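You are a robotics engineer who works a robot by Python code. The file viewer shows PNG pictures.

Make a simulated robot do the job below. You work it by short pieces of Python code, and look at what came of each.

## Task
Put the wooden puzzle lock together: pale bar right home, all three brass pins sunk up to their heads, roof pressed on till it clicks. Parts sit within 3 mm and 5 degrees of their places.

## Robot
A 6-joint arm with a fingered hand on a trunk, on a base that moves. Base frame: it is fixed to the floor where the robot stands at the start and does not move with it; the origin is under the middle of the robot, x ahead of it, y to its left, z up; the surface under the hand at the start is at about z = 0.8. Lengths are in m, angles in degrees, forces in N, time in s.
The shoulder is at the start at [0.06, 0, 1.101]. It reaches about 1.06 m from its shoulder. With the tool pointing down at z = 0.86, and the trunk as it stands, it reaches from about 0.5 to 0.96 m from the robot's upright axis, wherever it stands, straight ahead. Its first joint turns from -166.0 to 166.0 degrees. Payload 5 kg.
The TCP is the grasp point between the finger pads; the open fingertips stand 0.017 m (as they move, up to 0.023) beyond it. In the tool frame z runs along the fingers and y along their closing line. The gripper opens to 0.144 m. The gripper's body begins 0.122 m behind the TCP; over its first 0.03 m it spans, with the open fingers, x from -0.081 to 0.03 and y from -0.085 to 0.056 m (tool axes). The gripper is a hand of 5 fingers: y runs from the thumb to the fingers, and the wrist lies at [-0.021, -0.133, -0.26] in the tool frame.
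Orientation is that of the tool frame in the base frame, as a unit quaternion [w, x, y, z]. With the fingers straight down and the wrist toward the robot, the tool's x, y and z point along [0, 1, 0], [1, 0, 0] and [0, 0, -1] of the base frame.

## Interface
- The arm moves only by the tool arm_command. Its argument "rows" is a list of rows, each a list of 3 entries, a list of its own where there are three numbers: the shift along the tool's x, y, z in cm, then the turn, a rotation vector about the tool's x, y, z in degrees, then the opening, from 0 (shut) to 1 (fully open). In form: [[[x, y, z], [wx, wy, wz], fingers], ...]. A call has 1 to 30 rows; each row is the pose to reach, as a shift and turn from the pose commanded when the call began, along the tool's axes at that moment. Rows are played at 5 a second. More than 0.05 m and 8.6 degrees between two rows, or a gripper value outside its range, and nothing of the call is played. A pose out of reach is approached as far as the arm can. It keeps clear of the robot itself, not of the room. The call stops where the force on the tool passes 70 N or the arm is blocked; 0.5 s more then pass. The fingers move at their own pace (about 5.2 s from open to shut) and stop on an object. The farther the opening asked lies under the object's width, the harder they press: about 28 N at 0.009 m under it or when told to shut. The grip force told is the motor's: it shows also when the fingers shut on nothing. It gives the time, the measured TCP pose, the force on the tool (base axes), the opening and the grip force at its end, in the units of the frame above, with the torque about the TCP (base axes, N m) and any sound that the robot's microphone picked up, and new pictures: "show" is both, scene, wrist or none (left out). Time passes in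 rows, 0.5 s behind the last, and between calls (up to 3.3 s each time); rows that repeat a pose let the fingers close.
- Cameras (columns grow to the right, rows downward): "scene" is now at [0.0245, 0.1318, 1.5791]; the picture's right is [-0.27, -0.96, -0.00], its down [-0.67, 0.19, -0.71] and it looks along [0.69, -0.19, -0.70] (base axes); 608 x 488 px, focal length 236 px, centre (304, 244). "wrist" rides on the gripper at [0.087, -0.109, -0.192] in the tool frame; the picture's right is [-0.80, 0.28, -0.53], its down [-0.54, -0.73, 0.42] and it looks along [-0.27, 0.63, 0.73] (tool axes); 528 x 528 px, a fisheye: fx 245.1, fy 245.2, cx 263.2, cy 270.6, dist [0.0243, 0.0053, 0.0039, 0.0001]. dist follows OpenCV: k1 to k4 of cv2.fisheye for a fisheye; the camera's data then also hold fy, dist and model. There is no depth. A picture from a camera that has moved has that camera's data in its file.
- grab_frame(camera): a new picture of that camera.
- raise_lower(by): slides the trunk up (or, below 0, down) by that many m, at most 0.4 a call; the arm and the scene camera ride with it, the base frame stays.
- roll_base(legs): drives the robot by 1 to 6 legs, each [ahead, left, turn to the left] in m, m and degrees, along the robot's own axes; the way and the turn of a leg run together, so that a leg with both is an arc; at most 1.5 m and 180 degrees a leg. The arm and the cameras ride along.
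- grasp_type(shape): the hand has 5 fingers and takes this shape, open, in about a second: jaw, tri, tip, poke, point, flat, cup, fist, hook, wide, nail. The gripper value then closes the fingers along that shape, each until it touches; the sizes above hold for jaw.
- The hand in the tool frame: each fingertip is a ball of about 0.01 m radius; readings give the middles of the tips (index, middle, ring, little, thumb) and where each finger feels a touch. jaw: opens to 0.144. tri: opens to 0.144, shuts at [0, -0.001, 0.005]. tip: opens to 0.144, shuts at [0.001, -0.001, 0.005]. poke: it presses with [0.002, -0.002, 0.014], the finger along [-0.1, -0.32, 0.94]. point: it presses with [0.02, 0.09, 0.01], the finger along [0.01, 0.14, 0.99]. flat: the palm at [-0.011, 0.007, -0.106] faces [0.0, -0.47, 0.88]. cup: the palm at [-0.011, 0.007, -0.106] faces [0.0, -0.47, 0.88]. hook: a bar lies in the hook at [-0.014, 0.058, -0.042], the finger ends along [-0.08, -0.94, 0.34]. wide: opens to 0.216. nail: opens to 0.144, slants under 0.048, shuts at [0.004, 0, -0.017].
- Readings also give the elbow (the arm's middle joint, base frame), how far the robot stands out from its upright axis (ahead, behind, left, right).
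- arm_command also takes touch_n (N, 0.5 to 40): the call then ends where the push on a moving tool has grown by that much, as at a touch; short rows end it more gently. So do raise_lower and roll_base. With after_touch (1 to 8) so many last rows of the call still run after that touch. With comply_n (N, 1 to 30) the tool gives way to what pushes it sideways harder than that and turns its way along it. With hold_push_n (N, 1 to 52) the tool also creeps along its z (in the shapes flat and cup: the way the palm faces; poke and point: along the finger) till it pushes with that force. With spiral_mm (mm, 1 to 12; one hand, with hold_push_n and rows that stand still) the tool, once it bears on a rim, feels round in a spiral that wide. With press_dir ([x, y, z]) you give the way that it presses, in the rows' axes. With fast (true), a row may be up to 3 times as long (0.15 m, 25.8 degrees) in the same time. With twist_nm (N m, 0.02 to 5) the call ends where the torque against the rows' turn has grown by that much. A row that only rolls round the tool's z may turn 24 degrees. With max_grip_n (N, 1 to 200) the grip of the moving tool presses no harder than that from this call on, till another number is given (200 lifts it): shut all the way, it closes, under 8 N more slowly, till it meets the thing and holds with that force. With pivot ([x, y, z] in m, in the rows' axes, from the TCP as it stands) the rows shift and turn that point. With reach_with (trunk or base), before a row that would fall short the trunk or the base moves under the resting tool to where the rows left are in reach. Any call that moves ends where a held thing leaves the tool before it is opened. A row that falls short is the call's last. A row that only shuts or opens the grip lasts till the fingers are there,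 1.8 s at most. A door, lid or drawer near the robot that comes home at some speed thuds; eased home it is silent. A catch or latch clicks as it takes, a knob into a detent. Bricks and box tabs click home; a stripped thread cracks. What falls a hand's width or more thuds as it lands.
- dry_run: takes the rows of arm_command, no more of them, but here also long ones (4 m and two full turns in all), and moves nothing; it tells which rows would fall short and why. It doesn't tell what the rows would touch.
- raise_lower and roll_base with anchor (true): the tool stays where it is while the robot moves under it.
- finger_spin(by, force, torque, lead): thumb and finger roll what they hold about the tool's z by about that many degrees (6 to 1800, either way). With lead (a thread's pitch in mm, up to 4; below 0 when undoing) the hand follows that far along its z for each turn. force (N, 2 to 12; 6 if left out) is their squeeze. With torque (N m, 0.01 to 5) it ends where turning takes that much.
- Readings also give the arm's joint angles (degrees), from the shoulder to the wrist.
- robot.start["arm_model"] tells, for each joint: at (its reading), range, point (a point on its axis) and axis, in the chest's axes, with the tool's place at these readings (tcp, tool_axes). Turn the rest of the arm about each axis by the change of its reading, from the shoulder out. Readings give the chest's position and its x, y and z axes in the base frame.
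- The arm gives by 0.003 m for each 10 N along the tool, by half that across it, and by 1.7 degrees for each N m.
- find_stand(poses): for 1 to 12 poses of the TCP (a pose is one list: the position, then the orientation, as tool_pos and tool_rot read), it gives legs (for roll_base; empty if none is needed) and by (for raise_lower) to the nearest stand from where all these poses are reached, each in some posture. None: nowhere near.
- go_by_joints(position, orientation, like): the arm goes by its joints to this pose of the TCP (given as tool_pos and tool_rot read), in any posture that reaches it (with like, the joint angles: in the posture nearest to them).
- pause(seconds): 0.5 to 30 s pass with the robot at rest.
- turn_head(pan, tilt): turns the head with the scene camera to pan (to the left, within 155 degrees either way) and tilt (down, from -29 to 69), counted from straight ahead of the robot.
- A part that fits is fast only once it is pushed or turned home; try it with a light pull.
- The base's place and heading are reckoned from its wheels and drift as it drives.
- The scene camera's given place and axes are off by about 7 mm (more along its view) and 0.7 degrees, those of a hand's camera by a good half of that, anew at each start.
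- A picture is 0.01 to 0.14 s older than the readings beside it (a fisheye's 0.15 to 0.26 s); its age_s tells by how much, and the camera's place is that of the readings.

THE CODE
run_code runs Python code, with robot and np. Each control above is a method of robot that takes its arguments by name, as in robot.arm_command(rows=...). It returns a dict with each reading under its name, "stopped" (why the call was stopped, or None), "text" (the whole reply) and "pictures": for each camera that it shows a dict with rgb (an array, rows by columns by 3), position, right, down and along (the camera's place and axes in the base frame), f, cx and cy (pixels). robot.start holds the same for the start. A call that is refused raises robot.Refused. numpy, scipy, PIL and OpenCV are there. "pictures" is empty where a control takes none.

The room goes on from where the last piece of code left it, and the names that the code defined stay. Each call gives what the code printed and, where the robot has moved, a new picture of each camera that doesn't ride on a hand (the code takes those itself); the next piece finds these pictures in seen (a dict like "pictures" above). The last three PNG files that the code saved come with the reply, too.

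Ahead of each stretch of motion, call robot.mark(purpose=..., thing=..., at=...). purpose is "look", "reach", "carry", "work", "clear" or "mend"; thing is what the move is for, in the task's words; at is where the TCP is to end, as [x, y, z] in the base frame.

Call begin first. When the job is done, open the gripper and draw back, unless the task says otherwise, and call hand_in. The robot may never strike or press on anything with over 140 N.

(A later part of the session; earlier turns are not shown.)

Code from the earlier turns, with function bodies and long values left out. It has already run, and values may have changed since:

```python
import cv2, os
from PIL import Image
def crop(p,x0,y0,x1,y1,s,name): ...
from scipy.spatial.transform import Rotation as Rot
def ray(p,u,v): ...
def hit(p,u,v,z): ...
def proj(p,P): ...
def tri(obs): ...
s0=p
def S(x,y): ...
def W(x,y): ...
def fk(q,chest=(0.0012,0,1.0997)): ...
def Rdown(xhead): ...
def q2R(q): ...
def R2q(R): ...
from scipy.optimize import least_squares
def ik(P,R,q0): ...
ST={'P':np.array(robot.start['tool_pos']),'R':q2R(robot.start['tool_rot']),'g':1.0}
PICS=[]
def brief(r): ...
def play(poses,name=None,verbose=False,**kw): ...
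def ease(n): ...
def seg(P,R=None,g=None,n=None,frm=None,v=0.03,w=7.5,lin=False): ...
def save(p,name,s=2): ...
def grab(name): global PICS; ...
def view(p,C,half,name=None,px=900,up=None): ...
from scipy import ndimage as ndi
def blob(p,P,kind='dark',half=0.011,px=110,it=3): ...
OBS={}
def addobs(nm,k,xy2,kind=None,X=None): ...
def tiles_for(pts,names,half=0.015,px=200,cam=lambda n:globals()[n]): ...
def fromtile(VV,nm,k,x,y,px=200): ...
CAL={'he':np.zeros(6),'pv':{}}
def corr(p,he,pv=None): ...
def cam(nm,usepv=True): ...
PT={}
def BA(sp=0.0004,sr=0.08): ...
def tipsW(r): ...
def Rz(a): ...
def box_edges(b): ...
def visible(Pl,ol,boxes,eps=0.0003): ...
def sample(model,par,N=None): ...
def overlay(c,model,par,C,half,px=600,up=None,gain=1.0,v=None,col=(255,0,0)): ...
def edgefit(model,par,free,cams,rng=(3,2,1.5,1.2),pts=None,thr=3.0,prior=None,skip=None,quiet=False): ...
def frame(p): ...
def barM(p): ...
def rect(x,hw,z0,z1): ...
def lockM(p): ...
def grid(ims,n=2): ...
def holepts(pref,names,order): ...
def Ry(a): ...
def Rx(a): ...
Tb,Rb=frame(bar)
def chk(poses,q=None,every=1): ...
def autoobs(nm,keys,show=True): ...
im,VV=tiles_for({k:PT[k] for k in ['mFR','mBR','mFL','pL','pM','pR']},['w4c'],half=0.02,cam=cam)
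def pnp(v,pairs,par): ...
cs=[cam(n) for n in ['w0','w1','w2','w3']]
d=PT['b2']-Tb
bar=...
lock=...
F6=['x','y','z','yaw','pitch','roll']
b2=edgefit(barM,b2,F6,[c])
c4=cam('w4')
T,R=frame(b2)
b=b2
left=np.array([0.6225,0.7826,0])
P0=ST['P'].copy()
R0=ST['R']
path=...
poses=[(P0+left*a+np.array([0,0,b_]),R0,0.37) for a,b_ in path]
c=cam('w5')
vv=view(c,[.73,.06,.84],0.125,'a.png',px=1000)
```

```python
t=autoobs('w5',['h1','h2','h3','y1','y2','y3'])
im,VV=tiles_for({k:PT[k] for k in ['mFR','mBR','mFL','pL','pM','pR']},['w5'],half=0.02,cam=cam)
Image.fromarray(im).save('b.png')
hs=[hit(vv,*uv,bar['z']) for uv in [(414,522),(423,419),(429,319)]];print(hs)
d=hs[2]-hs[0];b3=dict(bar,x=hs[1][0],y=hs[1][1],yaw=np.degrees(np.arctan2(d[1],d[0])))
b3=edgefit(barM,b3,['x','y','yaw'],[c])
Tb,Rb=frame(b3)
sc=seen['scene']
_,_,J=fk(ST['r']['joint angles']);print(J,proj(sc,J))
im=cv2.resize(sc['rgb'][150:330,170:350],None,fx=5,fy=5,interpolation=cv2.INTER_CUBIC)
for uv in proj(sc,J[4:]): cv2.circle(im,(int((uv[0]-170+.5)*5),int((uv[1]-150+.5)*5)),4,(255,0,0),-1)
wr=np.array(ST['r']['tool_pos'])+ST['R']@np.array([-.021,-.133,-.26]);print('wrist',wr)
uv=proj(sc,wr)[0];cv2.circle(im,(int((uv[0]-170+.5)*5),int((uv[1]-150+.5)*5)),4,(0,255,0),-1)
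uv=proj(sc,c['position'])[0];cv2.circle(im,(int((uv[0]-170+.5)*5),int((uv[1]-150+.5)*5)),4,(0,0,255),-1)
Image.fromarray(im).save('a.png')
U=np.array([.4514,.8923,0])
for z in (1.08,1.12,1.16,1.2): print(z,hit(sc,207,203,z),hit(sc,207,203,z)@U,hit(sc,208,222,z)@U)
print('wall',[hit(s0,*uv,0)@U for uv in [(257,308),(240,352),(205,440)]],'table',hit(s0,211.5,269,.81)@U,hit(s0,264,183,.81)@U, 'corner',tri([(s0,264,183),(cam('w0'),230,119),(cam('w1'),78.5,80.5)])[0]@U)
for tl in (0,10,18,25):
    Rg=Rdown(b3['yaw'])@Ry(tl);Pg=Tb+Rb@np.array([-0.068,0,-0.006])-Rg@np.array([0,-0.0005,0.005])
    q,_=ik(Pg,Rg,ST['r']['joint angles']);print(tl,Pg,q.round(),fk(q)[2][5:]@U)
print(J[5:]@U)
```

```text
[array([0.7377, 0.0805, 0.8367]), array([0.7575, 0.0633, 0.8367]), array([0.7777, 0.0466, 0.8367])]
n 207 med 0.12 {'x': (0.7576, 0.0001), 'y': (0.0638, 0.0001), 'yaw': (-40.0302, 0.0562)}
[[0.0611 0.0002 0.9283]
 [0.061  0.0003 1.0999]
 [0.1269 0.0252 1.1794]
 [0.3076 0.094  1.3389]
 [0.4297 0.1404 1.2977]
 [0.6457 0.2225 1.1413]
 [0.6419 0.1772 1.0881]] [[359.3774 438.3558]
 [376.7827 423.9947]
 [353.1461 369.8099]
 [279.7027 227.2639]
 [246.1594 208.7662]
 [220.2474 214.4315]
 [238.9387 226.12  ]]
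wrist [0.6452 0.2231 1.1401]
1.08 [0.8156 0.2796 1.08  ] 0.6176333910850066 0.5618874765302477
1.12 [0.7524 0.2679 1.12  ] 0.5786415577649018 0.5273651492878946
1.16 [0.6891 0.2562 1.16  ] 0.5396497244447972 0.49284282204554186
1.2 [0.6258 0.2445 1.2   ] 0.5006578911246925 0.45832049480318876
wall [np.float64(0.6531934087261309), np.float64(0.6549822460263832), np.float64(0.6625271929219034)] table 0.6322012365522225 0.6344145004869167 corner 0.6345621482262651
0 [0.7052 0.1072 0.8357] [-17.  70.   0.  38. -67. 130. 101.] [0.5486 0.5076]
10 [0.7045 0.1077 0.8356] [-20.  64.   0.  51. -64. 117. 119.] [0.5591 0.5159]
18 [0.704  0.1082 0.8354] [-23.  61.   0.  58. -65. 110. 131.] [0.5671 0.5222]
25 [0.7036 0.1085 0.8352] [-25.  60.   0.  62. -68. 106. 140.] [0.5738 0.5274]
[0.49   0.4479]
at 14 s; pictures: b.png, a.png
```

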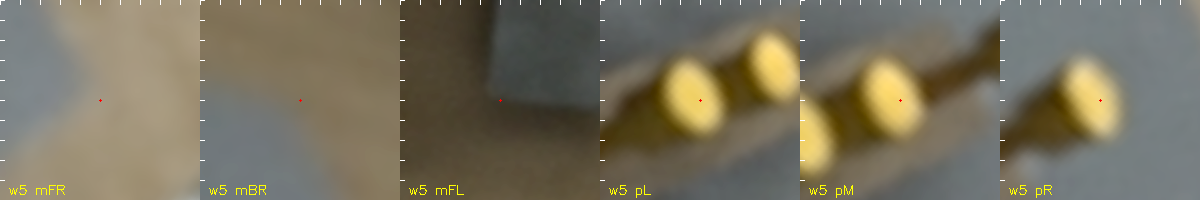

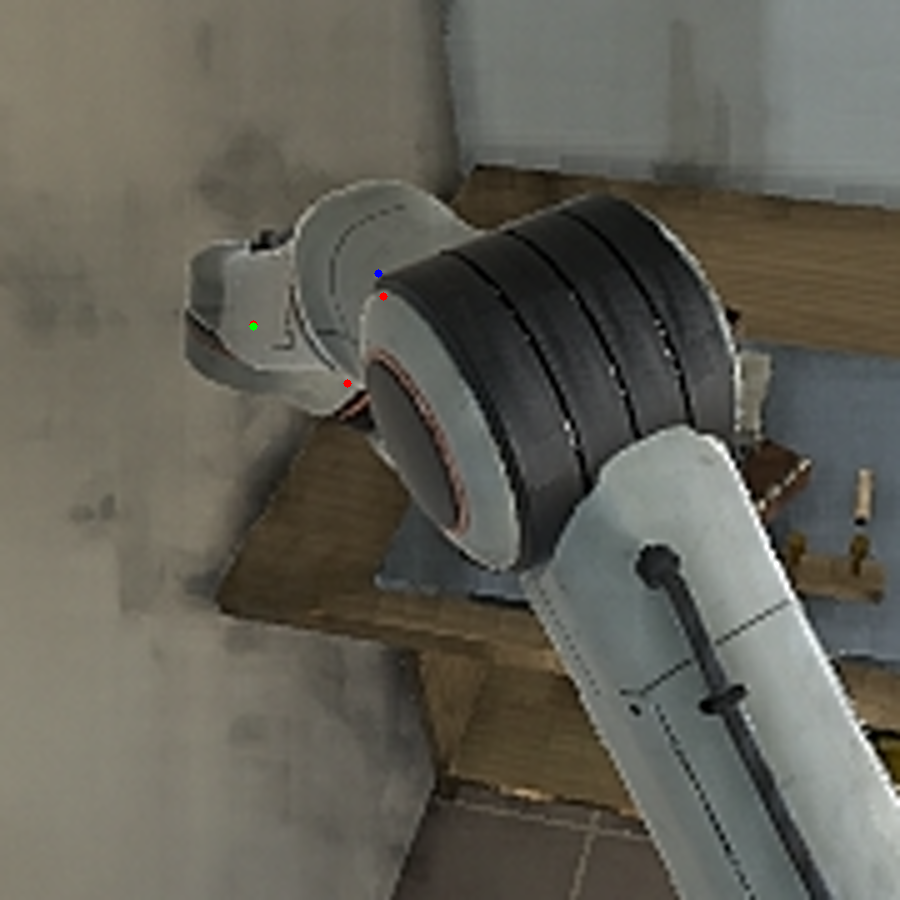

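```python
for a in [('w5','mFR',90,80),('w5','mBR',290,100),('w5','mFL',488,97),('w5','pL',693,97),('w5','pM',892,97),('w5','pR',1091,98)]: fromtile(VV,*a)
BA(0.0005,0.12)
c=cam('w5');b3['z']=PT['b2'][2]
b3=edgefit(barM,b3,['x','y','yaw'],[c]);Tb,Rb=frame(b3)
Rg=Rdown(b3['yaw'])@Rx(4)@Ry(16)
Pg=Tb+Rb@np.array([-0.0675,0,-0.005])-Rg@np.array([0,-0.0008,0.005])
q,_=ik(Pg,Rg,ST['r']['joint angles']);print(Pg,q.round(),fk(q)[2][5:]@U)
assert fk(q)[2][5]@U<0.555
robot.mark(purpose='reach',thing='pale bar',at=Pg.tolist())
r=play(seg(Pg+[0,0,0.04],Rg,0.45,n=8))
grab('w6');c=cam('w6')
v=overlay(c,barM,b3,Tb+Rb@[-.02,0,0],.11,px=900,gain=1.3)
def drawtips(v,r,idx=(0,1,4)):
    for T in tipsW(r)[list(idx)]:
        uv=proj(v,T)[0];cv2.circle(v['rgb'],tuple(int(a) for a in uv),int(v['f']*0.009/np.linalg.norm(T-v['position'])),(0,255,0),1)
drawtips(v,r);print((tipsW(r)[[0,1,4]]-Tb)@Rb)
Image.fromarray(v['rgb']).save('a.png')
```

```text
cost 36.811089767468594 n 198 he mm [2.4076 4.0345 5.0562] [1.5653 1.3201 2.3757] deg [-0.4634 -0.1394 -0.0092] [0.137  0.1333 0.2011]
w0 [-0.02  0.15  0.13] [ 0.05 -0.01  0.07] bad {'mFL': [-1.82, -0.01], 'pL': [-0.44, -0.42]}
w1 [ 0.16 -0.66 -0.62] [-0.14  0.16  0.13] bad {}
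w2 [-0.18  0.36  0.28] [ 0.04  0.04 -0.1 ] bad {}
w3 [-0.05  0.03 -0.71] [ 0.03 -0.03  0.05] bad {'mFR': [0.22, -0.66]}
w4c [0.39 0.15 0.47] [ 0.01 -0.11 -0.08] bad {'mBR': [0.49, -0.24], 'mFL': [-0.17, 0.63], 'mFR': [-0.88, -0.04]}
w5 [-0.29 -0.11  0.3 ] [-0.09 -0.02 -0.1 ] bad {'mFL': [0.35, -0.59], 'mFR': [0.72, 0.91]}
b1 [0.6872 0.0049 0.8369] [1.  1.1 2.4]
b2 [ 0.7105 -0.0067  0.8375] [0.9 1.  2.3]
b3 [ 0.734  -0.0187  0.8374] [0.9 1.  2.3]
h1 [ 0.8643 -0.0927  0.9142] [0.8 0.9 2.3]
h2 [ 0.8525 -0.1156  0.9142] [0.8 0.9 2.3]
h3 [ 0.8408 -0.1391  0.9141] [0.7 0.8 2.4]
mBR [ 0.7923 -0.4663  0.8119] [1.4 5.4 3.8]
mFL [0.7068 0.2056 0.811 ] [1.6 1.9 2.9]
mFR [ 0.4521 -0.296   0.8082] [1.3 1.4 2.8]
pL [ 0.6329 -0.0947  0.8773] [0.8 0.9 2.4]
pM [ 0.6105 -0.1394  0.8612] [0.8 0.9 2.4]
pR [ 0.5876 -0.1841  0.869 ] [0.9 0.9 2.4]
y1 [ 0.8391 -0.0865  0.8932] [0.8 0.9 2.3]
y2 [ 0.8268 -0.1103  0.8935] [0.7 0.8 2.3]
y3 [ 0.8149 -0.1343  0.8928] [0.7 0.8 2.3]
n 209 med 0.12 {'x': (0.7574, 0.0001), 'y': (0.0629, 0.0001), 'yaw': (-40.2482, 0.056)}
[0.7041 0.1065 0.8372] [-21.  57.   0.  62. -60. 104. 133.] [0.5471 0.5063]
t 16.3 pos [0.7046, 0.1078, 0.8783] cmd [0.7041 0.1065 0.8772] roterr [-0.26  0.29  0.34] F [-0.2, -0.5, -0.4] T [-0.04, 0.01, -0.02] w 0.0625 gf 0.1 stopped None
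[[-0.0566 -0.0415  0.0356]
 [-0.0788 -0.0412  0.029 ]
 [-0.0685  0.0439  0.0398]]
at 16 s; pictures: scene, a.png
```

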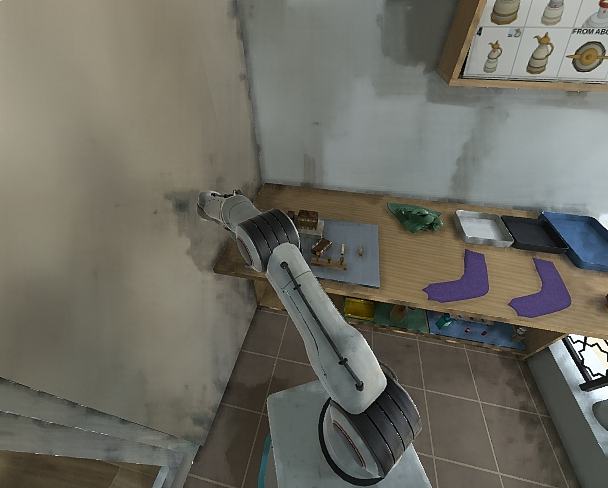

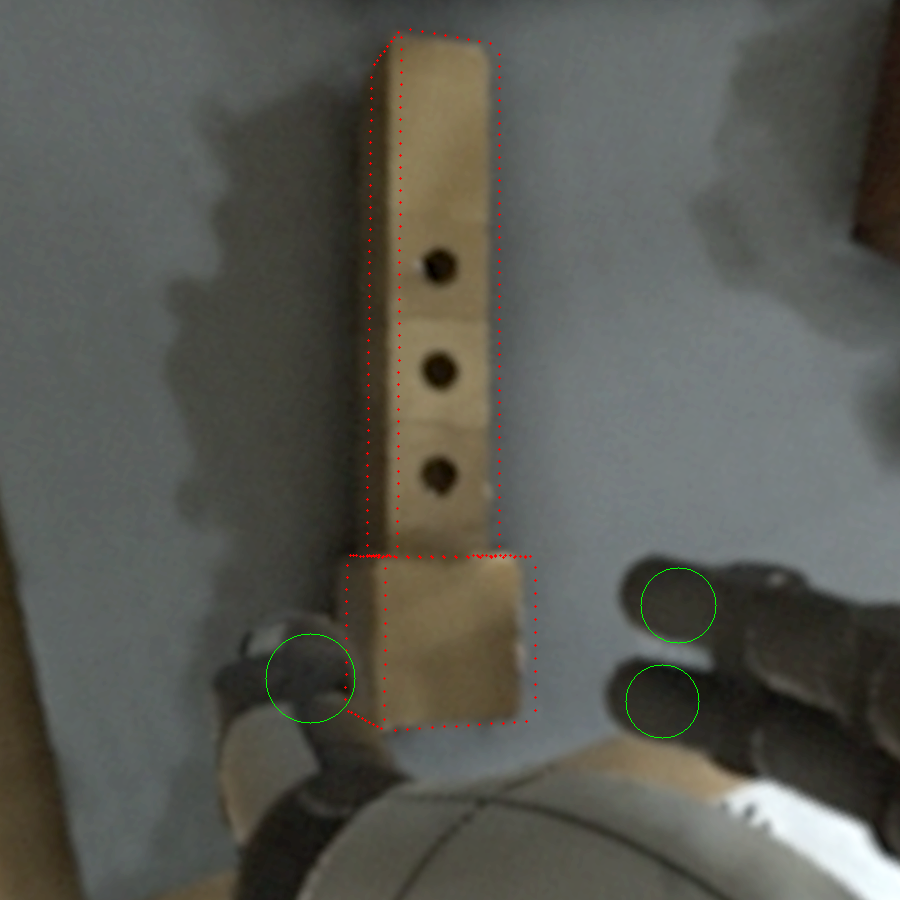

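```python
def settle(name,s=0.5):
    r=robot.pause(seconds=s);ST['r']=r;brief(r);return grab(name)
settle('w6b');print(w6['position'],w6b['position'],w6['age_s'],w6b['age_s'],w6['along'],w6b['along'])
c=cam('w6b')
v=overlay(c,barM,b3,Tb+Rb@[-.02,0,0],.11,px=900,gain=1.3);drawtips(v,ST['r'])
Image.fromarray(v['rgb']).save('a.png')
for s in (-1,0,1):
    print(blob(cam('w6'),Tb+Rb@[.026*s,0,0])[0],blob(c,Tb+Rb@[.026*s,0,0])[0])
```

```text
t 16.8 pos [0.7047, 0.1077, 0.8783] cmd [0.7041 0.1065 0.8772] roterr [-0.06  0.46  0.24] F [-0.1, 0.4, -0.1] T [0.02, -0.01, 0.02] w 0.0625 gf 0.0 stopped None
[0.7913 0.1604 1.0897] [0.7911 0.1602 1.0897] 0.225 0.203 [-0.4131 -0.4062 -0.815 ] [-0.4122 -0.4061 -0.8155]
[213.7381 314.8383] [213.8331 313.6232]
[191.9774 304.9206] [191.9259 303.4378]
[170.8043 294.8349] [170.9366 293.3153]
at 17 s; pictures: scene, a.png
```

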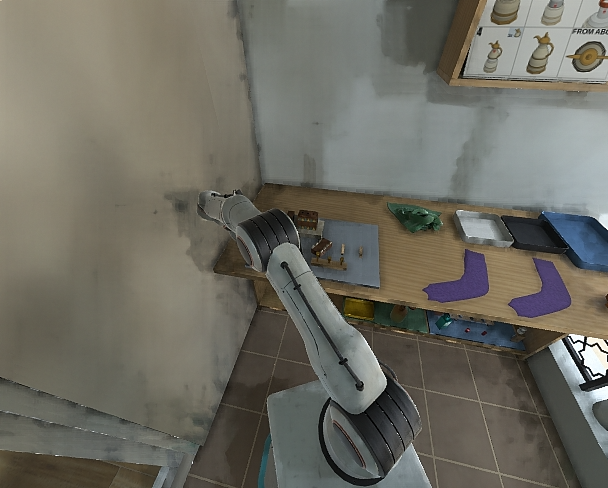

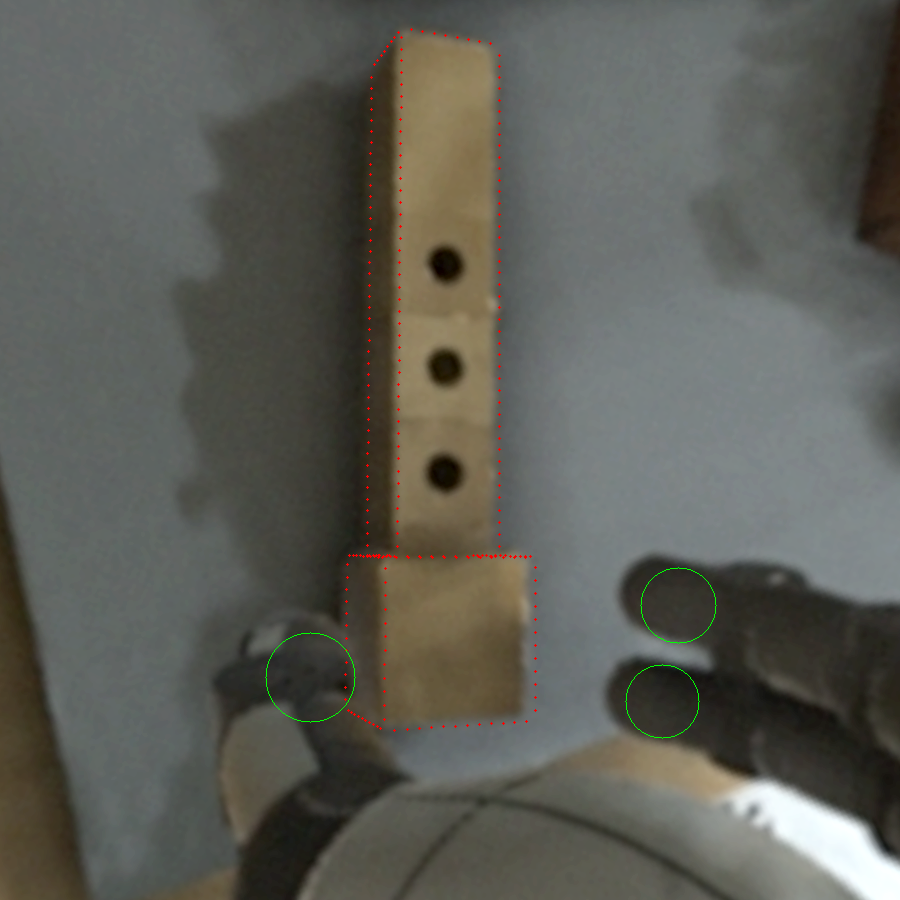

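```python
RD={n:r for n,_,r in PICS}
def tp(r): return np.array(r['tool_pos']),q2R(r['tool_rot'])
LAG={}
for n,pv_,fr in [('w1','w0',.017),('w2','w1',.03),('w3','w2',.038),('w5','w4c',.06),('w6','w5',.038)]:
    P1,R1=tp(RD[n]);P0,R0=tp(RD[pv_]);LAG[n]=(P1,(P0-P1)*fr,Rot.from_matrix(R0@R1.T).as_rotvec()*fr)
def lagged(n,lam):
    p=globals()[n]
    if n not in LAG: return p
    P1,dP,dr=LAG[n];Q=Rot.from_rotvec(dr*lam).as_matrix();q=dict(p)
    q.update(position=P1+dP*lam+Q@(p['position']-P1),right=Q@p['right'],down=Q@p['down'],along=Q@p['along']);return q
CAL['lam']={}
def cam(nm,usepv=True): return corr(lagged(nm,CAL['lam'].get(nm,0.8)),CAL['he'],CAL['pv'].get(nm) if usepv else None)
TOOLOBS=[]
def BA(sp=0.0003,sr=0.1,show=True):
    ks=sorted({k for _,k in OBS if sum(1 for _,k2 in OBS if k2==k)>1});ns=sorted({n for n,_ in OBS});m=len(ns)
    X0=np.array([tri([(cam(n),*uv) for (n,k2),uv in OBS.items() if k2==k])[0] for k in ks])
    def f(x,det=False):
        he=x[:6];pv=x[6:6+7*m].reshape(-1,7);X=x[6+7*m:].reshape(-1,3);res=[];D={}
        for i,n in enumerate(ns):
            c=corr(lagged(n,pv[i,6]*1000),he,pv[i,:6]);kk=[k for k in ks if (n,k) in OBS]
            e=proj(c,X[[ks.index(k) for k in kk]])-np.array([OBS[(n,k)] for k in kk])
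            sg=np.array([0.6 if k[0] in 'mf' else 0.2 for k in kk])*(1.5 if n=='w0' else 1)
            res.append((e/sg[:,None]).ravel());D[n]=dict(zip(kk,e.round(2).tolist()))
        for fn in TOOLOBS: res.append(fn(he,dict(zip(ks,X))))
        if det: return D
        return np.r_[np.concatenate(res),he[:3]/np.array([.004,.004,.006]),he[3:]/np.radians(0.4),(pv[:,:3]/sp).ravel(),(pv[:,3:6]/np.radians(sr)).ravel(),(pv[:,6]*1000-.8)/.4]
    s=least_squares(f,np.r_[CAL['he'],np.tile([0,0,0,0,0,0,.0008],m),X0.ravel()],x_scale=0.001,loss='soft_l1',f_scale=2)
    sd=np.sqrt(np.diag(np.linalg.inv(s.jac.T@s.jac)));pv=s.x[6:6+7*m].reshape(-1,7)
    CAL['he']=s.x[:6];CAL['pv']=dict(zip(ns,pv[:,:6]));CAL['lam']=dict(zip(ns,pv[:,6]*1000))
    PT.update(zip(ks,s.x[6+7*m:].reshape(-1,3)))
    print('cost',s.cost,'n',len(s.fun),'he mm',s.x[:3]*1000,sd[:3]*1000,'deg',np.degrees(s.x[3:6]),np.degrees(sd[3:6]))
    for n in ns: print(n,(CAL['pv'][n][:3]*1000).round(2),np.degrees(CAL['pv'][n][3:]).round(2),round(CAL['lam'][n],2),'bad',{k:e for k,e in f(s.x,True)[n].items() if np.hypot(*e)>.5})
    for k,d in zip(ks,sd[6+7*m:].reshape(-1,3)):
        if show: print(k,PT[k],(d*1000).round(1))
for i,s in zip((1,2,3),(-1,0,1)): PT['c%d'%i]=Tb+Rb@[.026*s,0,0]
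autoobs('w5',['c1','c2','c3'])
t=autoobs('w6b',['h1','h2','h3','y1','y2','y3','c1','c2','c3','pL','pR'])
Image.fromarray(t).save('b.png')
BA()
c=cam('w6b')
b3.update(zip('xyz',PT['c2']));b3=edgefit(barM,b3,['x','y','yaw'],[c,cam('w5')]);Tb,Rb=frame(b3)
v=overlay(c,barM,b3,Tb+Rb@[-.02,0,0],.11,px=900,gain=1.3);drawtips(v,ST['r'])
Image.fromarray(v['rgb']).save('a.png')
```

```text
cost 48.34445546953815 n 239 he mm [1.8088 4.6368 5.903 ] [1.4796 1.1653 2.0978] deg [-0.393  -0.1087 -0.0212] [0.1215 0.133  0.1972]
w0 [-0.01  0.06  0.01] [0.03 0.04 0.05] 0.8 bad {'mFL': [-1.75, -0.14], 'pL': [-0.42, -0.42]}
w1 [ 0.11 -0.36 -0.39] [-0.21  0.22  0.14] -0.05 bad {}
w2 [-0.12  0.18  0.14] [ 0.04  0.06 -0.04] -0.05 bad {}
w3 [ 0.02 -0.08 -0.78] [ 0.08 -0.05  0.04] 0.03 bad {'mFL': [-0.35, -0.42], 'mFR': [0.33, -0.7]}
w4c [0.16 0.09 0.11] [ 0.02 -0.11 -0.04] 0.8 bad {'mBR': [0.5, -0.19], 'mFL': [-0.3, 0.75], 'mFR': [-0.82, -0.02]}
w5 [-0.04 -0.04  0.13] [-0.08 -0.01 -0.1 ] 0.1 bad {'mFL': [0.6, -0.57], 'mFR': [0.76, 0.89]}
w6b [-0.11  0.1   0.59] [-0.22  0.01 -0.12] 0.8 bad {}
b1 [0.6872 0.0046 0.8355] [0.9 1.  2. ]
b2 [ 0.7105 -0.007   0.8361] [0.8 1.  2. ]
b3 [ 0.7341 -0.0189  0.836 ] [0.8 0.9 2. ]
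c1 [0.7378 0.0787 0.8347] [1.  1.3 3. ]
c2 [0.7577 0.0614 0.8344] [1.  1.3 2.9]
c3 [0.7776 0.0452 0.8359] [0.9 1.4 2.9]
h1 [ 0.8645 -0.0929  0.9127] [0.6 0.9 2. ]
h2 [ 0.8527 -0.1158  0.9127] [0.6 0.8 2. ]
h3 [ 0.8409 -0.1392  0.9128] [0.6 0.8 2. ]
mBR [ 0.7927 -0.467   0.8106] [1.5 7.1 4.4]
mFL [0.7067 0.2049 0.8103] [1.5 1.9 3.1]
mFR [ 0.4522 -0.2965  0.8073] [1.3 1.6 2.7]
pL [ 0.633  -0.0951  0.8759] [0.8 0.9 2.1]
pM [ 0.6106 -0.1397  0.86  ] [0.8 0.9 2.1]
pR [ 0.5877 -0.1845  0.8679] [0.8 0.9 2.1]
y1 [ 0.8392 -0.0867  0.8918] [0.6 0.9 2. ]
y2 [ 0.827  -0.1105  0.892 ] [0.6 0.8 2. ]
y3 [ 0.8151 -0.1345  0.8915] [0.6 0.8 2. ]
n 443 med 0.19 {'x': (0.7575, 0.0001), 'y': (0.062, 0.0001), 'yaw': (-40.2606, 0.0461)}
at 17 s; pictures: b.png, a.png
```

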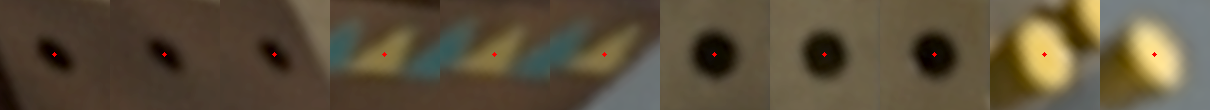

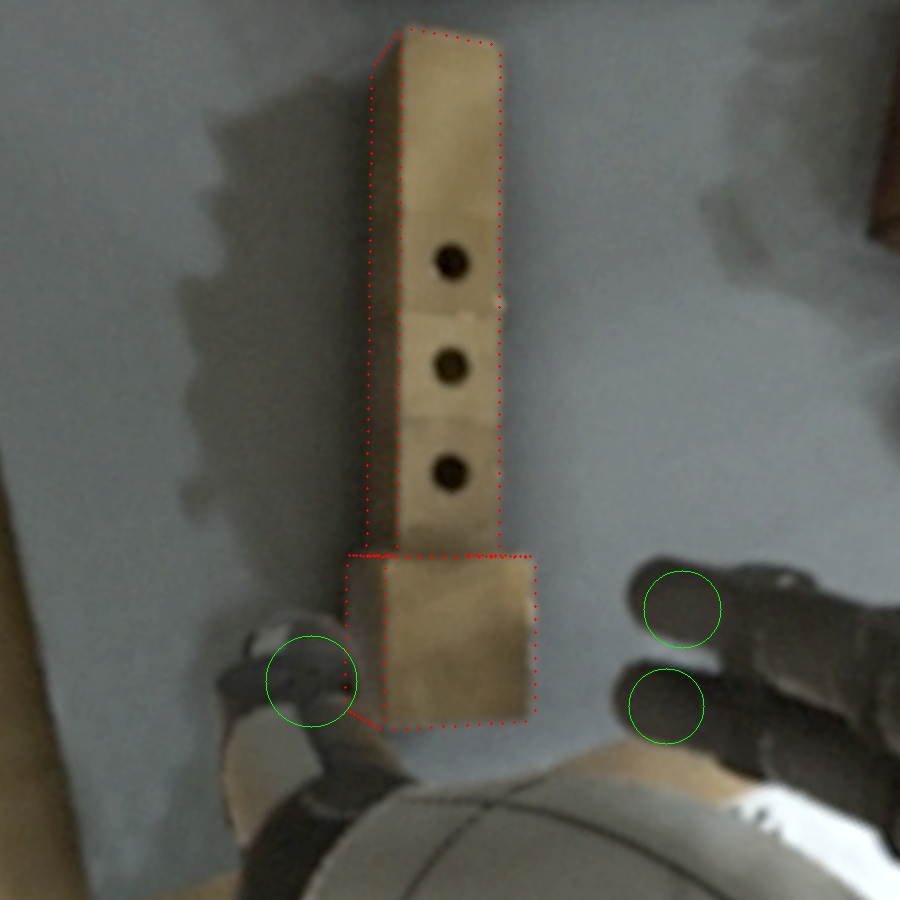

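```python
def v2uv(v,x,y): return np.array([ndi.map_coordinates(v['uv'][...,i],[[y],[x]],order=1)[0] for i in (0,1)],float)
def mk_tipobs(p,r,uvs,sg=1.0):
    P,R=tp(r);W_=P+(np.array(r['fingertips'])[:2]+[0,0,.0015])@R.T
    return lambda he,X:((proj(corr(p,he),W_)-uvs)/sg).ravel()
TOOLOBS[:]=[mk_tipobs(w6b,ST['r'],np.array([v2uv(v,663,591),v2uv(v,648,695)]))]
BA(0.0007,0.15);print(TOOLOBS[0](CAL['he'],0))
c=cam('w6b')
b3.update(zip('xyz',PT['c2']));b3['z']=PT['b2'][2];b3=edgefit(barM,b3,['x','y','z','yaw'],[c,cam('w5')])
b3l=edgefit(barM,b3,['x','y','z','yaw'],[cam('w6b',False)]);Tb,Rb=frame(b3l)
Rg=Rdown(b3l['yaw'])@Rx(4)@Ry(16)
Pg=Tb+Rb@np.array([-0.0675,0,-0.0065])-Rg@np.array([0,-0.0008,0.005])
err=tp(ST['r'])[0]-ST['P'];print(Pg,err)
Pg=Pg-err*0.8
robot.mark(purpose='reach',thing='pale bar',at=Pg.tolist())
r=play(seg(Pg,Rg,0.38,n=8),touch_n=4)
grab('w7');c=cam('w7')
v=overlay(c,barM,b3l,Tb+Rb@[-.02,0,0],.11,px=900,gain=1.3);drawtips(v,r);print((tipsW(r)[[0,1,4]]-Tb)@Rb,r.get('touch'))
Image.fromarray(v['rgb']).save('a.png')
```

```text
cost 38.40520113562627 n 243 he mm [5.4205 2.024  2.0985] [1.0737 0.9608 2.0989] deg [-0.3288 -0.1568 -0.2132] [0.1508 0.1573 0.2042]
w0 [-0.17  0.07  0.09] [-0.01  0.08  0.04] 0.8 bad {'mFL': [-1.95, -0.17], 'pL': [-0.42, -0.35]}
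w1 [ 0.34 -0.79 -1.12] [-0.07  0.2   0.11] 0.12 bad {}
w2 [-0.48  0.69  0.07] [ 0.06  0.11 -0.06] -0.02 bad {}
w3 [-0.47  0.35 -1.19] [ 0.05  0.   -0.  ] 0.06 bad {'mFR': [0.25, -0.75]}
w4c [ 0.75 -0.22  0.28] [ 0.   -0.13 -0.02] 0.8 bad {'mBR': [0.49, -0.16], 'mFL': [-0.22, 0.71], 'mFR': [-0.92, -0.05]}
w5 [ 0.18 -0.08  0.45] [-0.1  -0.06 -0.04] 0.13 bad {'mFL': [0.41, -0.57], 'mFR': [0.73, 0.88]}
w6b [-0.1  -0.05  1.23] [-0.18 -0.02 -0.05] 0.8 bad {}
b1 [0.6858 0.0046 0.8411] [0.9 1.1 1.8]
b2 [ 0.7092 -0.0069  0.8417] [0.9 1.  1.8]
b3 [ 0.7328 -0.0188  0.8416] [0.9 1.  1.9]
c1 [0.7359 0.0791 0.8407] [1.1 1.4 3. ]
c2 [0.756  0.0619 0.8402] [1.  1.4 2.9]
c3 [0.7759 0.0457 0.8416] [1.  1.4 2.8]
h1 [ 0.8636 -0.0922  0.9182] [0.9 1.  1.9]
h2 [ 0.8518 -0.1152  0.9182] [0.9 0.9 1.9]
h3 [ 0.8402 -0.1387  0.9183] [0.8 0.9 1.9]
mBR [ 0.7929 -0.4657  0.8165] [1.7 7.4 4.3]
mFL [0.7045 0.2052 0.8153] [1.5 1.9 3.2]
mFR [ 0.4522 -0.2972  0.8134] [1.4 1.8 2.3]
pL [ 0.632  -0.0954  0.8816] [0.7 1.  1.7]
pM [ 0.6098 -0.1401  0.8657] [0.7 1.  1.7]
pR [ 0.5871 -0.1849  0.8737] [0.8 1.1 1.7]
y1 [ 0.8382 -0.0861  0.8973] [0.8 1.  1.9]
y2 [ 0.8261 -0.11    0.8975] [0.8 0.9 1.9]
y3 [ 0.8142 -0.134   0.897 ] [0.8 0.9 1.9]
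[ 1.6373 -0.0078 -0.21   -0.6067]
n 440 med 0.14 {'x': (0.756, 0.0001), 'y': (0.0628, 0.0001), 'z': (0.8418, 0.0002), 'yaw': (-40.0076, 0.0417)}
n 237 med 0.13 {'x': (0.7562, 0.0001), 'y': (0.0632, 0.0001), 'z': (0.8397, 0.0004), 'yaw': (-39.9375, 0.0613)}
[0.7027 0.1066 0.838 ] [0.0006 0.0012 0.0011]
t 18.9 pos [0.702, 0.105, 0.839] cmd [0.7022 0.1056 0.8371] roterr [-0.32  0.18  0.13] F [-0.8, -1.4, 3.2] T [-0.07, 0.07, -0.03] w 0.0546 gf 0.1 stopped None
[[-0.0549 -0.0394 -0.0055]
 [-0.0792 -0.0394 -0.0116]
 [-0.0673  0.0365 -0.0028]] [None, [-0.018, 0.0343, 0.0173], None, None, None]
at 19 s; pictures: scene, a.png
```

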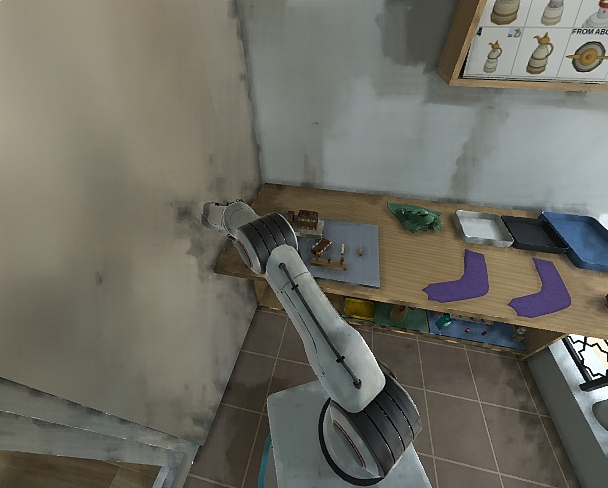

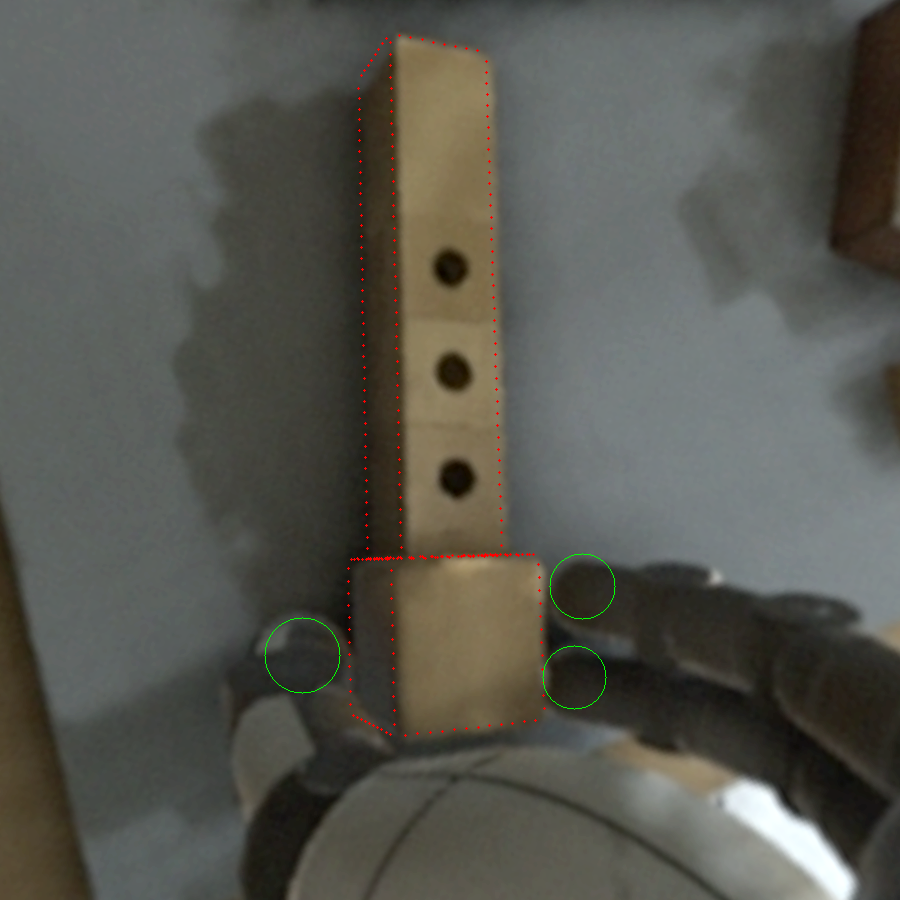

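```python
P,R=tp(r);print('mat touch',P+R@np.array(r['touch'][1]))
Pc=ST['P']+[0,0,0.003]+Rb[:,1]*0.001
poses=[(Pc,Rg,0.34),(Pc,Rg,0.12)]
r=play(poses,max_grip_n=20,verbose=True)
```

```text
mat touch [0.6714 0.0878 0.8153]
t 20.2 pos [0.7023, 0.1073, 0.8406] cmd [0.7028 0.1064 0.8401] roterr [-0.27  0.29  0.03] F [-1.4, 0.8, 0.8] T [-0.03, 0.03, -0.03] w 0.0364 gf 19.8 stopped None
t: 20.2
tool_pos: [0.7023, 0.1073, 0.8406]
tool_rot: [0.018, 0.929, -0.342, 0.141]
contact_force: [-1.4, 0.8, 0.8]
torque: [-0.03, 0.03, -0.03]
grip_width: 0.0364
grasp_force: 19.8
shape: tri
fingertips: [[0.0114, 0.0279, 0.0069], [-0.0125, 0.0292, 0.0046], [-0.0352, -0.0092, -0.0901], [-0.0521, -0.0092, -0.098], [0.0003, -0.0266, 0.0032]]
touch: [[0.0123, 0.0206, 0.006], [-0.0136, 0.0214, 0.0052], -, -, [0.001, -0.018, 0.003]]
joint angles: [-21.6, 57.0, 0.0, 62.3, -60.0, 104.5, 132.5]
elbow: [0.3564, 0.1135, 1.2591]
joints allow a turn about the tool's z of: [60.0, -140.0]
trunk travel left (down, up): [-0.51, 0.08]
robot x, y, heading: [-0.0013, -0.0007, -0.3]
stands out: [0.812, 0.319, 0.319, 0.319]
chest position: [0.0009, 0.0013, 1.1008]
chest axes: [[1.0, 0.0, -0.0015], [0.0, 1.0, -0.0011], [0.0015, 0.0011, 1.0]]
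head pan, tilt: [-15.7, 44.4]
at 20 s; pictures: scene
```

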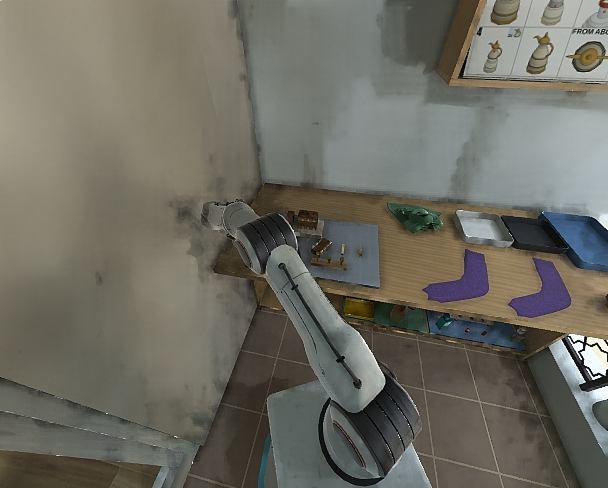

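```python
grab('w8');c=cam('w8')
b4=edgefit(barM,dict(b3l,z=0.8408),['x','y','yaw'],[c])
b4f=edgefit(barM,b4,F6,[c])
def inhand(par,r):
    P,R=tp(r);T,Q=frame(par);return R.T@(T-P),R.T@Q
def frompose(par,T,Q):
    y,p_,r_=Rot.from_matrix(Q).as_euler('ZYX',degrees=True);return dict(par,x=T[0],y=T[1],z=T[2],yaw=y,pitch=p_,roll=r_)
def toolfor(T,Q,ih): R=Q@ih[1].T;return T-R@ih[0],R
IH=inhand(b4,r);print(IH)
lock.update(zip('xyz',PT['h2']))
nn=['w1','w2','w3','w4c','w5','w6b']
lock=edgefit(lockM,lock,[k for k in lock if k!='bl'],[cam(n) for n in ['w0']+nn],pts=holepts('h',nn,(1,0,-1)),rng=(1.5,1.2));Tl,Rl=frame(lock)
def bar_at(gap,dy=0,dz=0): return Tl+Rl@np.array([-lock['l']-gap-bar['tip'],dy,-(lock['t0']+lock['t1'])/2+bar['h']/2+dz])
Pe,Re=toolfor(bar_at(0.022),Rl,IH);print(Pe)
from scipy.interpolate import BSpline
def curve(ctrl,R1,n,g1=None,r0=0.1,r1=0.9,g0f=0.0,g1f=1.0,frm=None):
    P0,R0,g0=frm if frm is not None else (ST['P'],ST['R'],ST['g']);g1=g0 if g1 is None else g1
    C=np.array([P0]+list(ctrl),float);k=min(2,len(C)-1)
    sp=BSpline(np.r_[[0]*k,np.linspace(0,1,len(C)-k+1),[1]*k],C,k);D=sp(np.linspace(0,1,800))
    L=np.r_[0,np.cumsum(np.linalg.norm(np.diff(D,axis=0),axis=1))];L/=L[-1]
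    rv=Rot.from_matrix(R0.T@R1).as_rotvec();out=[]
    for s in ease(n):
        a=np.clip((s-r0)/(r1-r0),0,1);a=.6*a+.4*(3*a*a-2*a**3);b_=np.clip((s-g0f)/(g1f-g0f),0,1)
        out.append((np.array([np.interp(s,L,D[:,i]) for i in range(3)]),R0@Rot.from_rotvec(rv*a).as_matrix(),g0+(g1-g0)*b_))
    return out
def steps(poses):
    pp=[(ST['P'],ST['R'],0)]+poses
    return max(np.linalg.norm(a[0]-b[0]) for a,b in zip(pp,pp[1:])),max(np.degrees(Rot.from_matrix(a[1].T@b[1]).magnitude()) for a,b in zip(pp,pp[1:]))
P0=ST['P']
poses=curve([P0+[-.005,-.005,.125],[0.645,-0.14,0.97],[Pe[0]-.012,Pe[1]-.008,0.965],Pe],Re,30,r0=.08,r1=.92)
print(steps(poses));chk(poses,every=3)
def boxdist(Pw,model,par):
    T,R,boxes,_=model(par);Pl=(Pw-T)@R
    return min(np.linalg.norm(np.maximum(0,np.maximum(np.array(lo)-Pl,Pl-np.array(hi))),axis=1).min() for lo,hi in boxes)
Pl=sample(barM,b4)[0]
for P,R,g in poses[2::2]:
    Pw=(Pl@IH[1].T+IH[0])@R.T+P
    print(round(boxdist(Pw,lockM,lock),3),round(min(np.linalg.norm(Pw-PT[k],axis=1).min() for k in ['pL','pM','pR']),3),Pw[:,2].min().round(3),end=' | ')
Image.fromarray(overlay(c,barM,b4,Tb+Rb@[-.02,0,0],.11,px=900,gain=1.3)['rgb']).save('a.png')
```

```text
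n 221 med 0.13 {'x': (0.7561, 0.0001), 'y': (0.0611, 0.0001), 'yaw': (-38.6727, 0.0621)}
n 236 med 0.13 {'x': (0.7563, 0.0002), 'y': (0.0613, 0.0001), 'z': (0.8415, 0.0004), 'yaw': (-38.9643, 0.1484), 'pitch': (0.6396, 0.324), 'roll': (0.5685, 0.3039)}
(array([0.0682, 0.0009, 0.0192]), array([[ 0.9609, -0.0382,  0.2742],
       [-0.0216, -0.9978, -0.063 ],
       [ 0.276 ,  0.0546, -0.9596]]))
n 4119 med 0.12 {'x': (0.8519, 0.0), 'y': (-0.1153, 0.0), 'z': (0.918, 0.0), 'yaw': (63.3127, 0.0219), 'bw': (0.0203, 0.0), 'bh': (0.0058, 0.0001), 'l': (0.045, 0.0), 'w': (0.0244, 0.0), 'H': (0.0777, 0.0001), 'k0': (0.0701, 0.0001), 'k1': (0.0999, 0.0001), 'kw': (0.0245, 0.0001), 'kt': (0.0175, 0.0001), 'p0': (-0.0752, 0.0001), 'p1': (0.1152, 0.0001), 'pw': (0.0549, 0.0001), 'pb': (0.101, 0.0001), 'tw': (0.0132, 0.0001), 't0': (0.0565, 0.0002), 't1': (0.0301, 0.0002)}
[ 0.7498 -0.3128  0.8871]
(np.float64(0.029752476932325307), np.float64(7.59686669128732))
[0.703 0.106 0.842] [-21.  57.   0.  63. -60. 104. 133.] 0.0 [[0.36, 0.12, 1.26], [0.71, 0.25, 1.09], [0.69, 0.22, 1.04]]
[0.702 0.104 0.865] [-21.  54.   0.  63. -61. 106. 131.] 0.0 [[0.35, 0.11, 1.27], [0.71, 0.25, 1.12], [0.69, 0.21, 1.06]]
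[0.697 0.09  0.91 ] [-21.  48.   0.  69. -62. 105. 127.] 0.0 [[0.33, 0.1, 1.31], [0.69, 0.24, 1.16], [0.68, 0.2, 1.11]]
[0.685 0.041 0.956] [-17.  35.   0.  84. -63.  93. 122.] 0.0 [[0.28, 0.07, 1.37], [0.65, 0.18, 1.21], [0.64, 0.14, 1.15]]
[ 0.668 -0.039  0.968] [ -9.  21.   0. 102. -62.  69. 114.] 0.0 [[0.22, 0.03, 1.42], [0.58, 0.08, 1.22], [0.6, 0.04, 1.16]]
[ 0.663 -0.128  0.969] [  6.  14.   0. 112. -57.  40.  96.] 0.0 [[0.19, -0.01, 1.43], [0.54, -0.05, 1.22], [0.56, -0.08, 1.16]]
[ 0.682 -0.211  0.968] [ 21.  18.   0. 106. -20.  23.  42.] 0.0 [[0.2, -0.05, 1.42], [0.54, -0.18, 1.22], [0.57, -0.2, 1.16]]
[ 0.716 -0.276  0.959] [ 29.  30.   0.  91.  15.  29. -13.] 0.0 [[0.24, -0.1, 1.39], [0.57, -0.28, 1.21], [0.61, -0.29, 1.16]]
[ 0.741 -0.31   0.924] [ 32.  40.   0.  81.  22.  35. -31.] 0.0 [[0.28, -0.14, 1.35], [0.59, -0.34, 1.18], [0.64, -0.34, 1.12]]
[ 0.749 -0.313  0.893] [ 32.  43.   0.  79.  25.  33. -32.] 0.0 [[0.29, -0.14, 1.33], [0.6, -0.34, 1.15], [0.64, -0.34, 1.09]]
[ 0.75  -0.313  0.887] [ 32.  44.   0.  79.  26.  32. -33.] 0.0 [[0.29, -0.14, 1.33], [0.6, -0.34, 1.14], [0.64, -0.34, 1.08]]
0.024 0.186 0.829 | 0.027 0.181 0.853 | 0.05 0.17 0.885 | 0.048 0.15 0.919 | 0.044 0.115 0.939 | 0.04 0.076 0.943 | 0.038 0.065 0.944 | 0.035 0.083 0.944 | 0.029 0.106 0.943 | 0.022 0.139 0.94 | 0.019 0.167 0.925 | 0.023 0.18 0.899 | 0.024 0.185 0.876 | 0.022 0.187 0.864 |
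at 20 s; pictures: a.png
```

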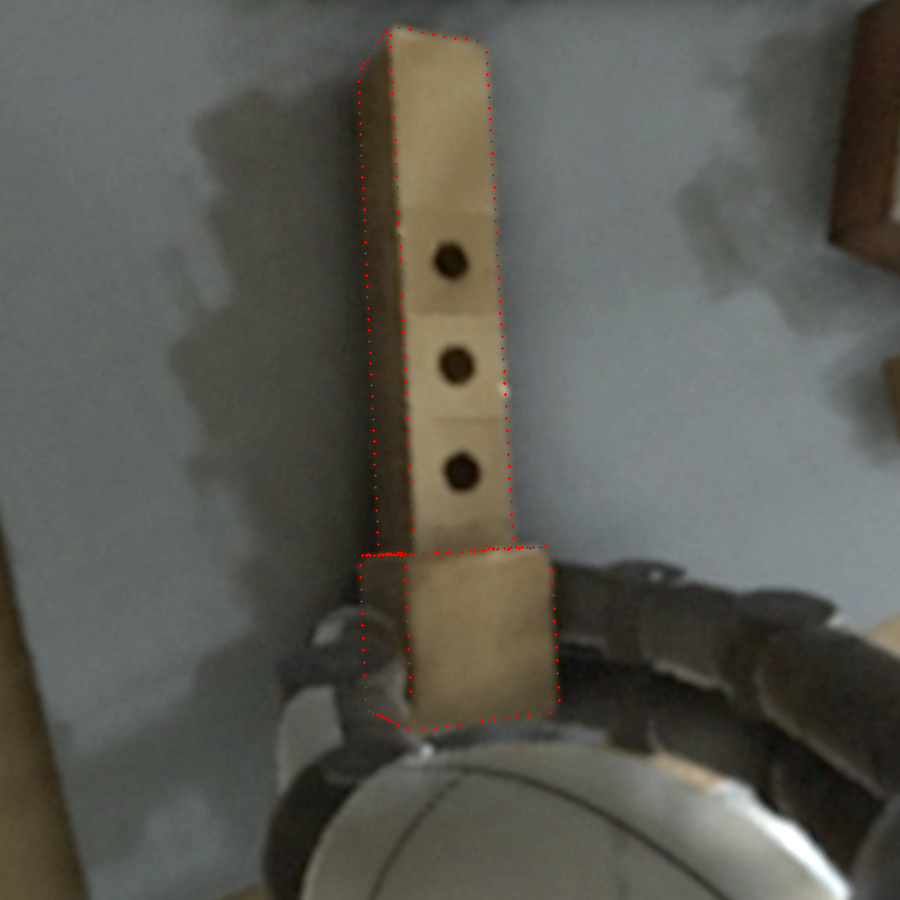

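```python
poses=curve([P0+[-.008,-.005,.13],[0.635,-0.15,0.975],[Pe[0]-.02,Pe[1]-.016,0.965],Pe],Re,30,r0=.09,r1=.94)
print(steps(poses))
robot.mark(purpose='carry',thing='pale bar',at=Pe.tolist())
r=play(poses)
settle('w9');r=ST['r'];print(r['text']);c=cam('w9')
def held(par,ih,r):
    P,R=tp(r);return frompose(par,P+R@ih[0],R@ih[1])
b5=held(b4,IH,r)
M=Tl+Rl@[-.045,0,-.043]
v=overlay(c,barM,b5,M-Rl[:,0]*.05,.15,px=1100,gain=1.2);v=overlay(c,lockM,lock,None,None,v=v,col=(0,255,0))
Image.fromarray(v['rgb']).save('a.png');save(w9,'w.png')
view(c,M,.05,'b.png');
```

```text
(np.float64(0.030519013912694234), np.float64(7.519592602962924))
t 27.3 pos [0.7496, -0.3126, 0.8888] cmd [ 0.7498 -0.3128  0.8871] roterr [-0.17  0.28 -0.16] F [0.7, -1.2, -0.6] T [-0.03, 0.02, 0.01] w 0.0364 gf 20.0 stopped None
t 27.8 pos [0.7502, -0.3121, 0.8874] cmd [ 0.7498 -0.3128  0.8871] roterr [-0.17  0.28 -0.16] F [0.7, 0.3, -1.2] T [-0.04, 0.01, 0.02] w 0.0364 gf 20.1 stopped None
t: 27.8
tool_pos: [0.7502, -0.3121, 0.8874]
tool_rot: [-0.098, 0.851, 0.505, 0.1]
contact_force: [0.7, 0.3, -1.2]
mean force: [0.4, 0.17, -0.76]
torque: [-0.04, 0.01, 0.02]
grip_width: 0.0364
grasp_force: 20.1
shape: tri
fingertips: [[0.0114, 0.0279, 0.0069], [-0.0134, 0.0274, 0.0047], [-0.035, -0.0066, -0.0929], [-0.0516, -0.0087, -0.0995], [0.0003, -0.0266, 0.0032]]
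touch: [[0.0128, 0.0199, 0.0061], [-0.0135, 0.0211, 0.0056], -, -, [0.0015, -0.0176, 0.0021]]
joint angles: [31.8, 43.4, 0.0, 79.3, 24.9, 31.8, -31.6]
elbow: [0.2925, -0.1445, 1.3314]
trunk travel left (down, up): [-0.51, 0.08]
robot x, y, heading: [-0.0013, -0.0007, -0.3]
stands out: [0.82, 0.319, 0.319, 0.434]
chest position: [0.0014, -0.0011, 1.1004]
chest axes: [[1.0, 0.0, -0.0015], [0.0, 1.0, 0.0007], [0.0015, -0.0007, 1.0]]
head pan, tilt: [-15.7, 44.4]
at 28 s; pictures: scene, a.png, w.png, b.png
```

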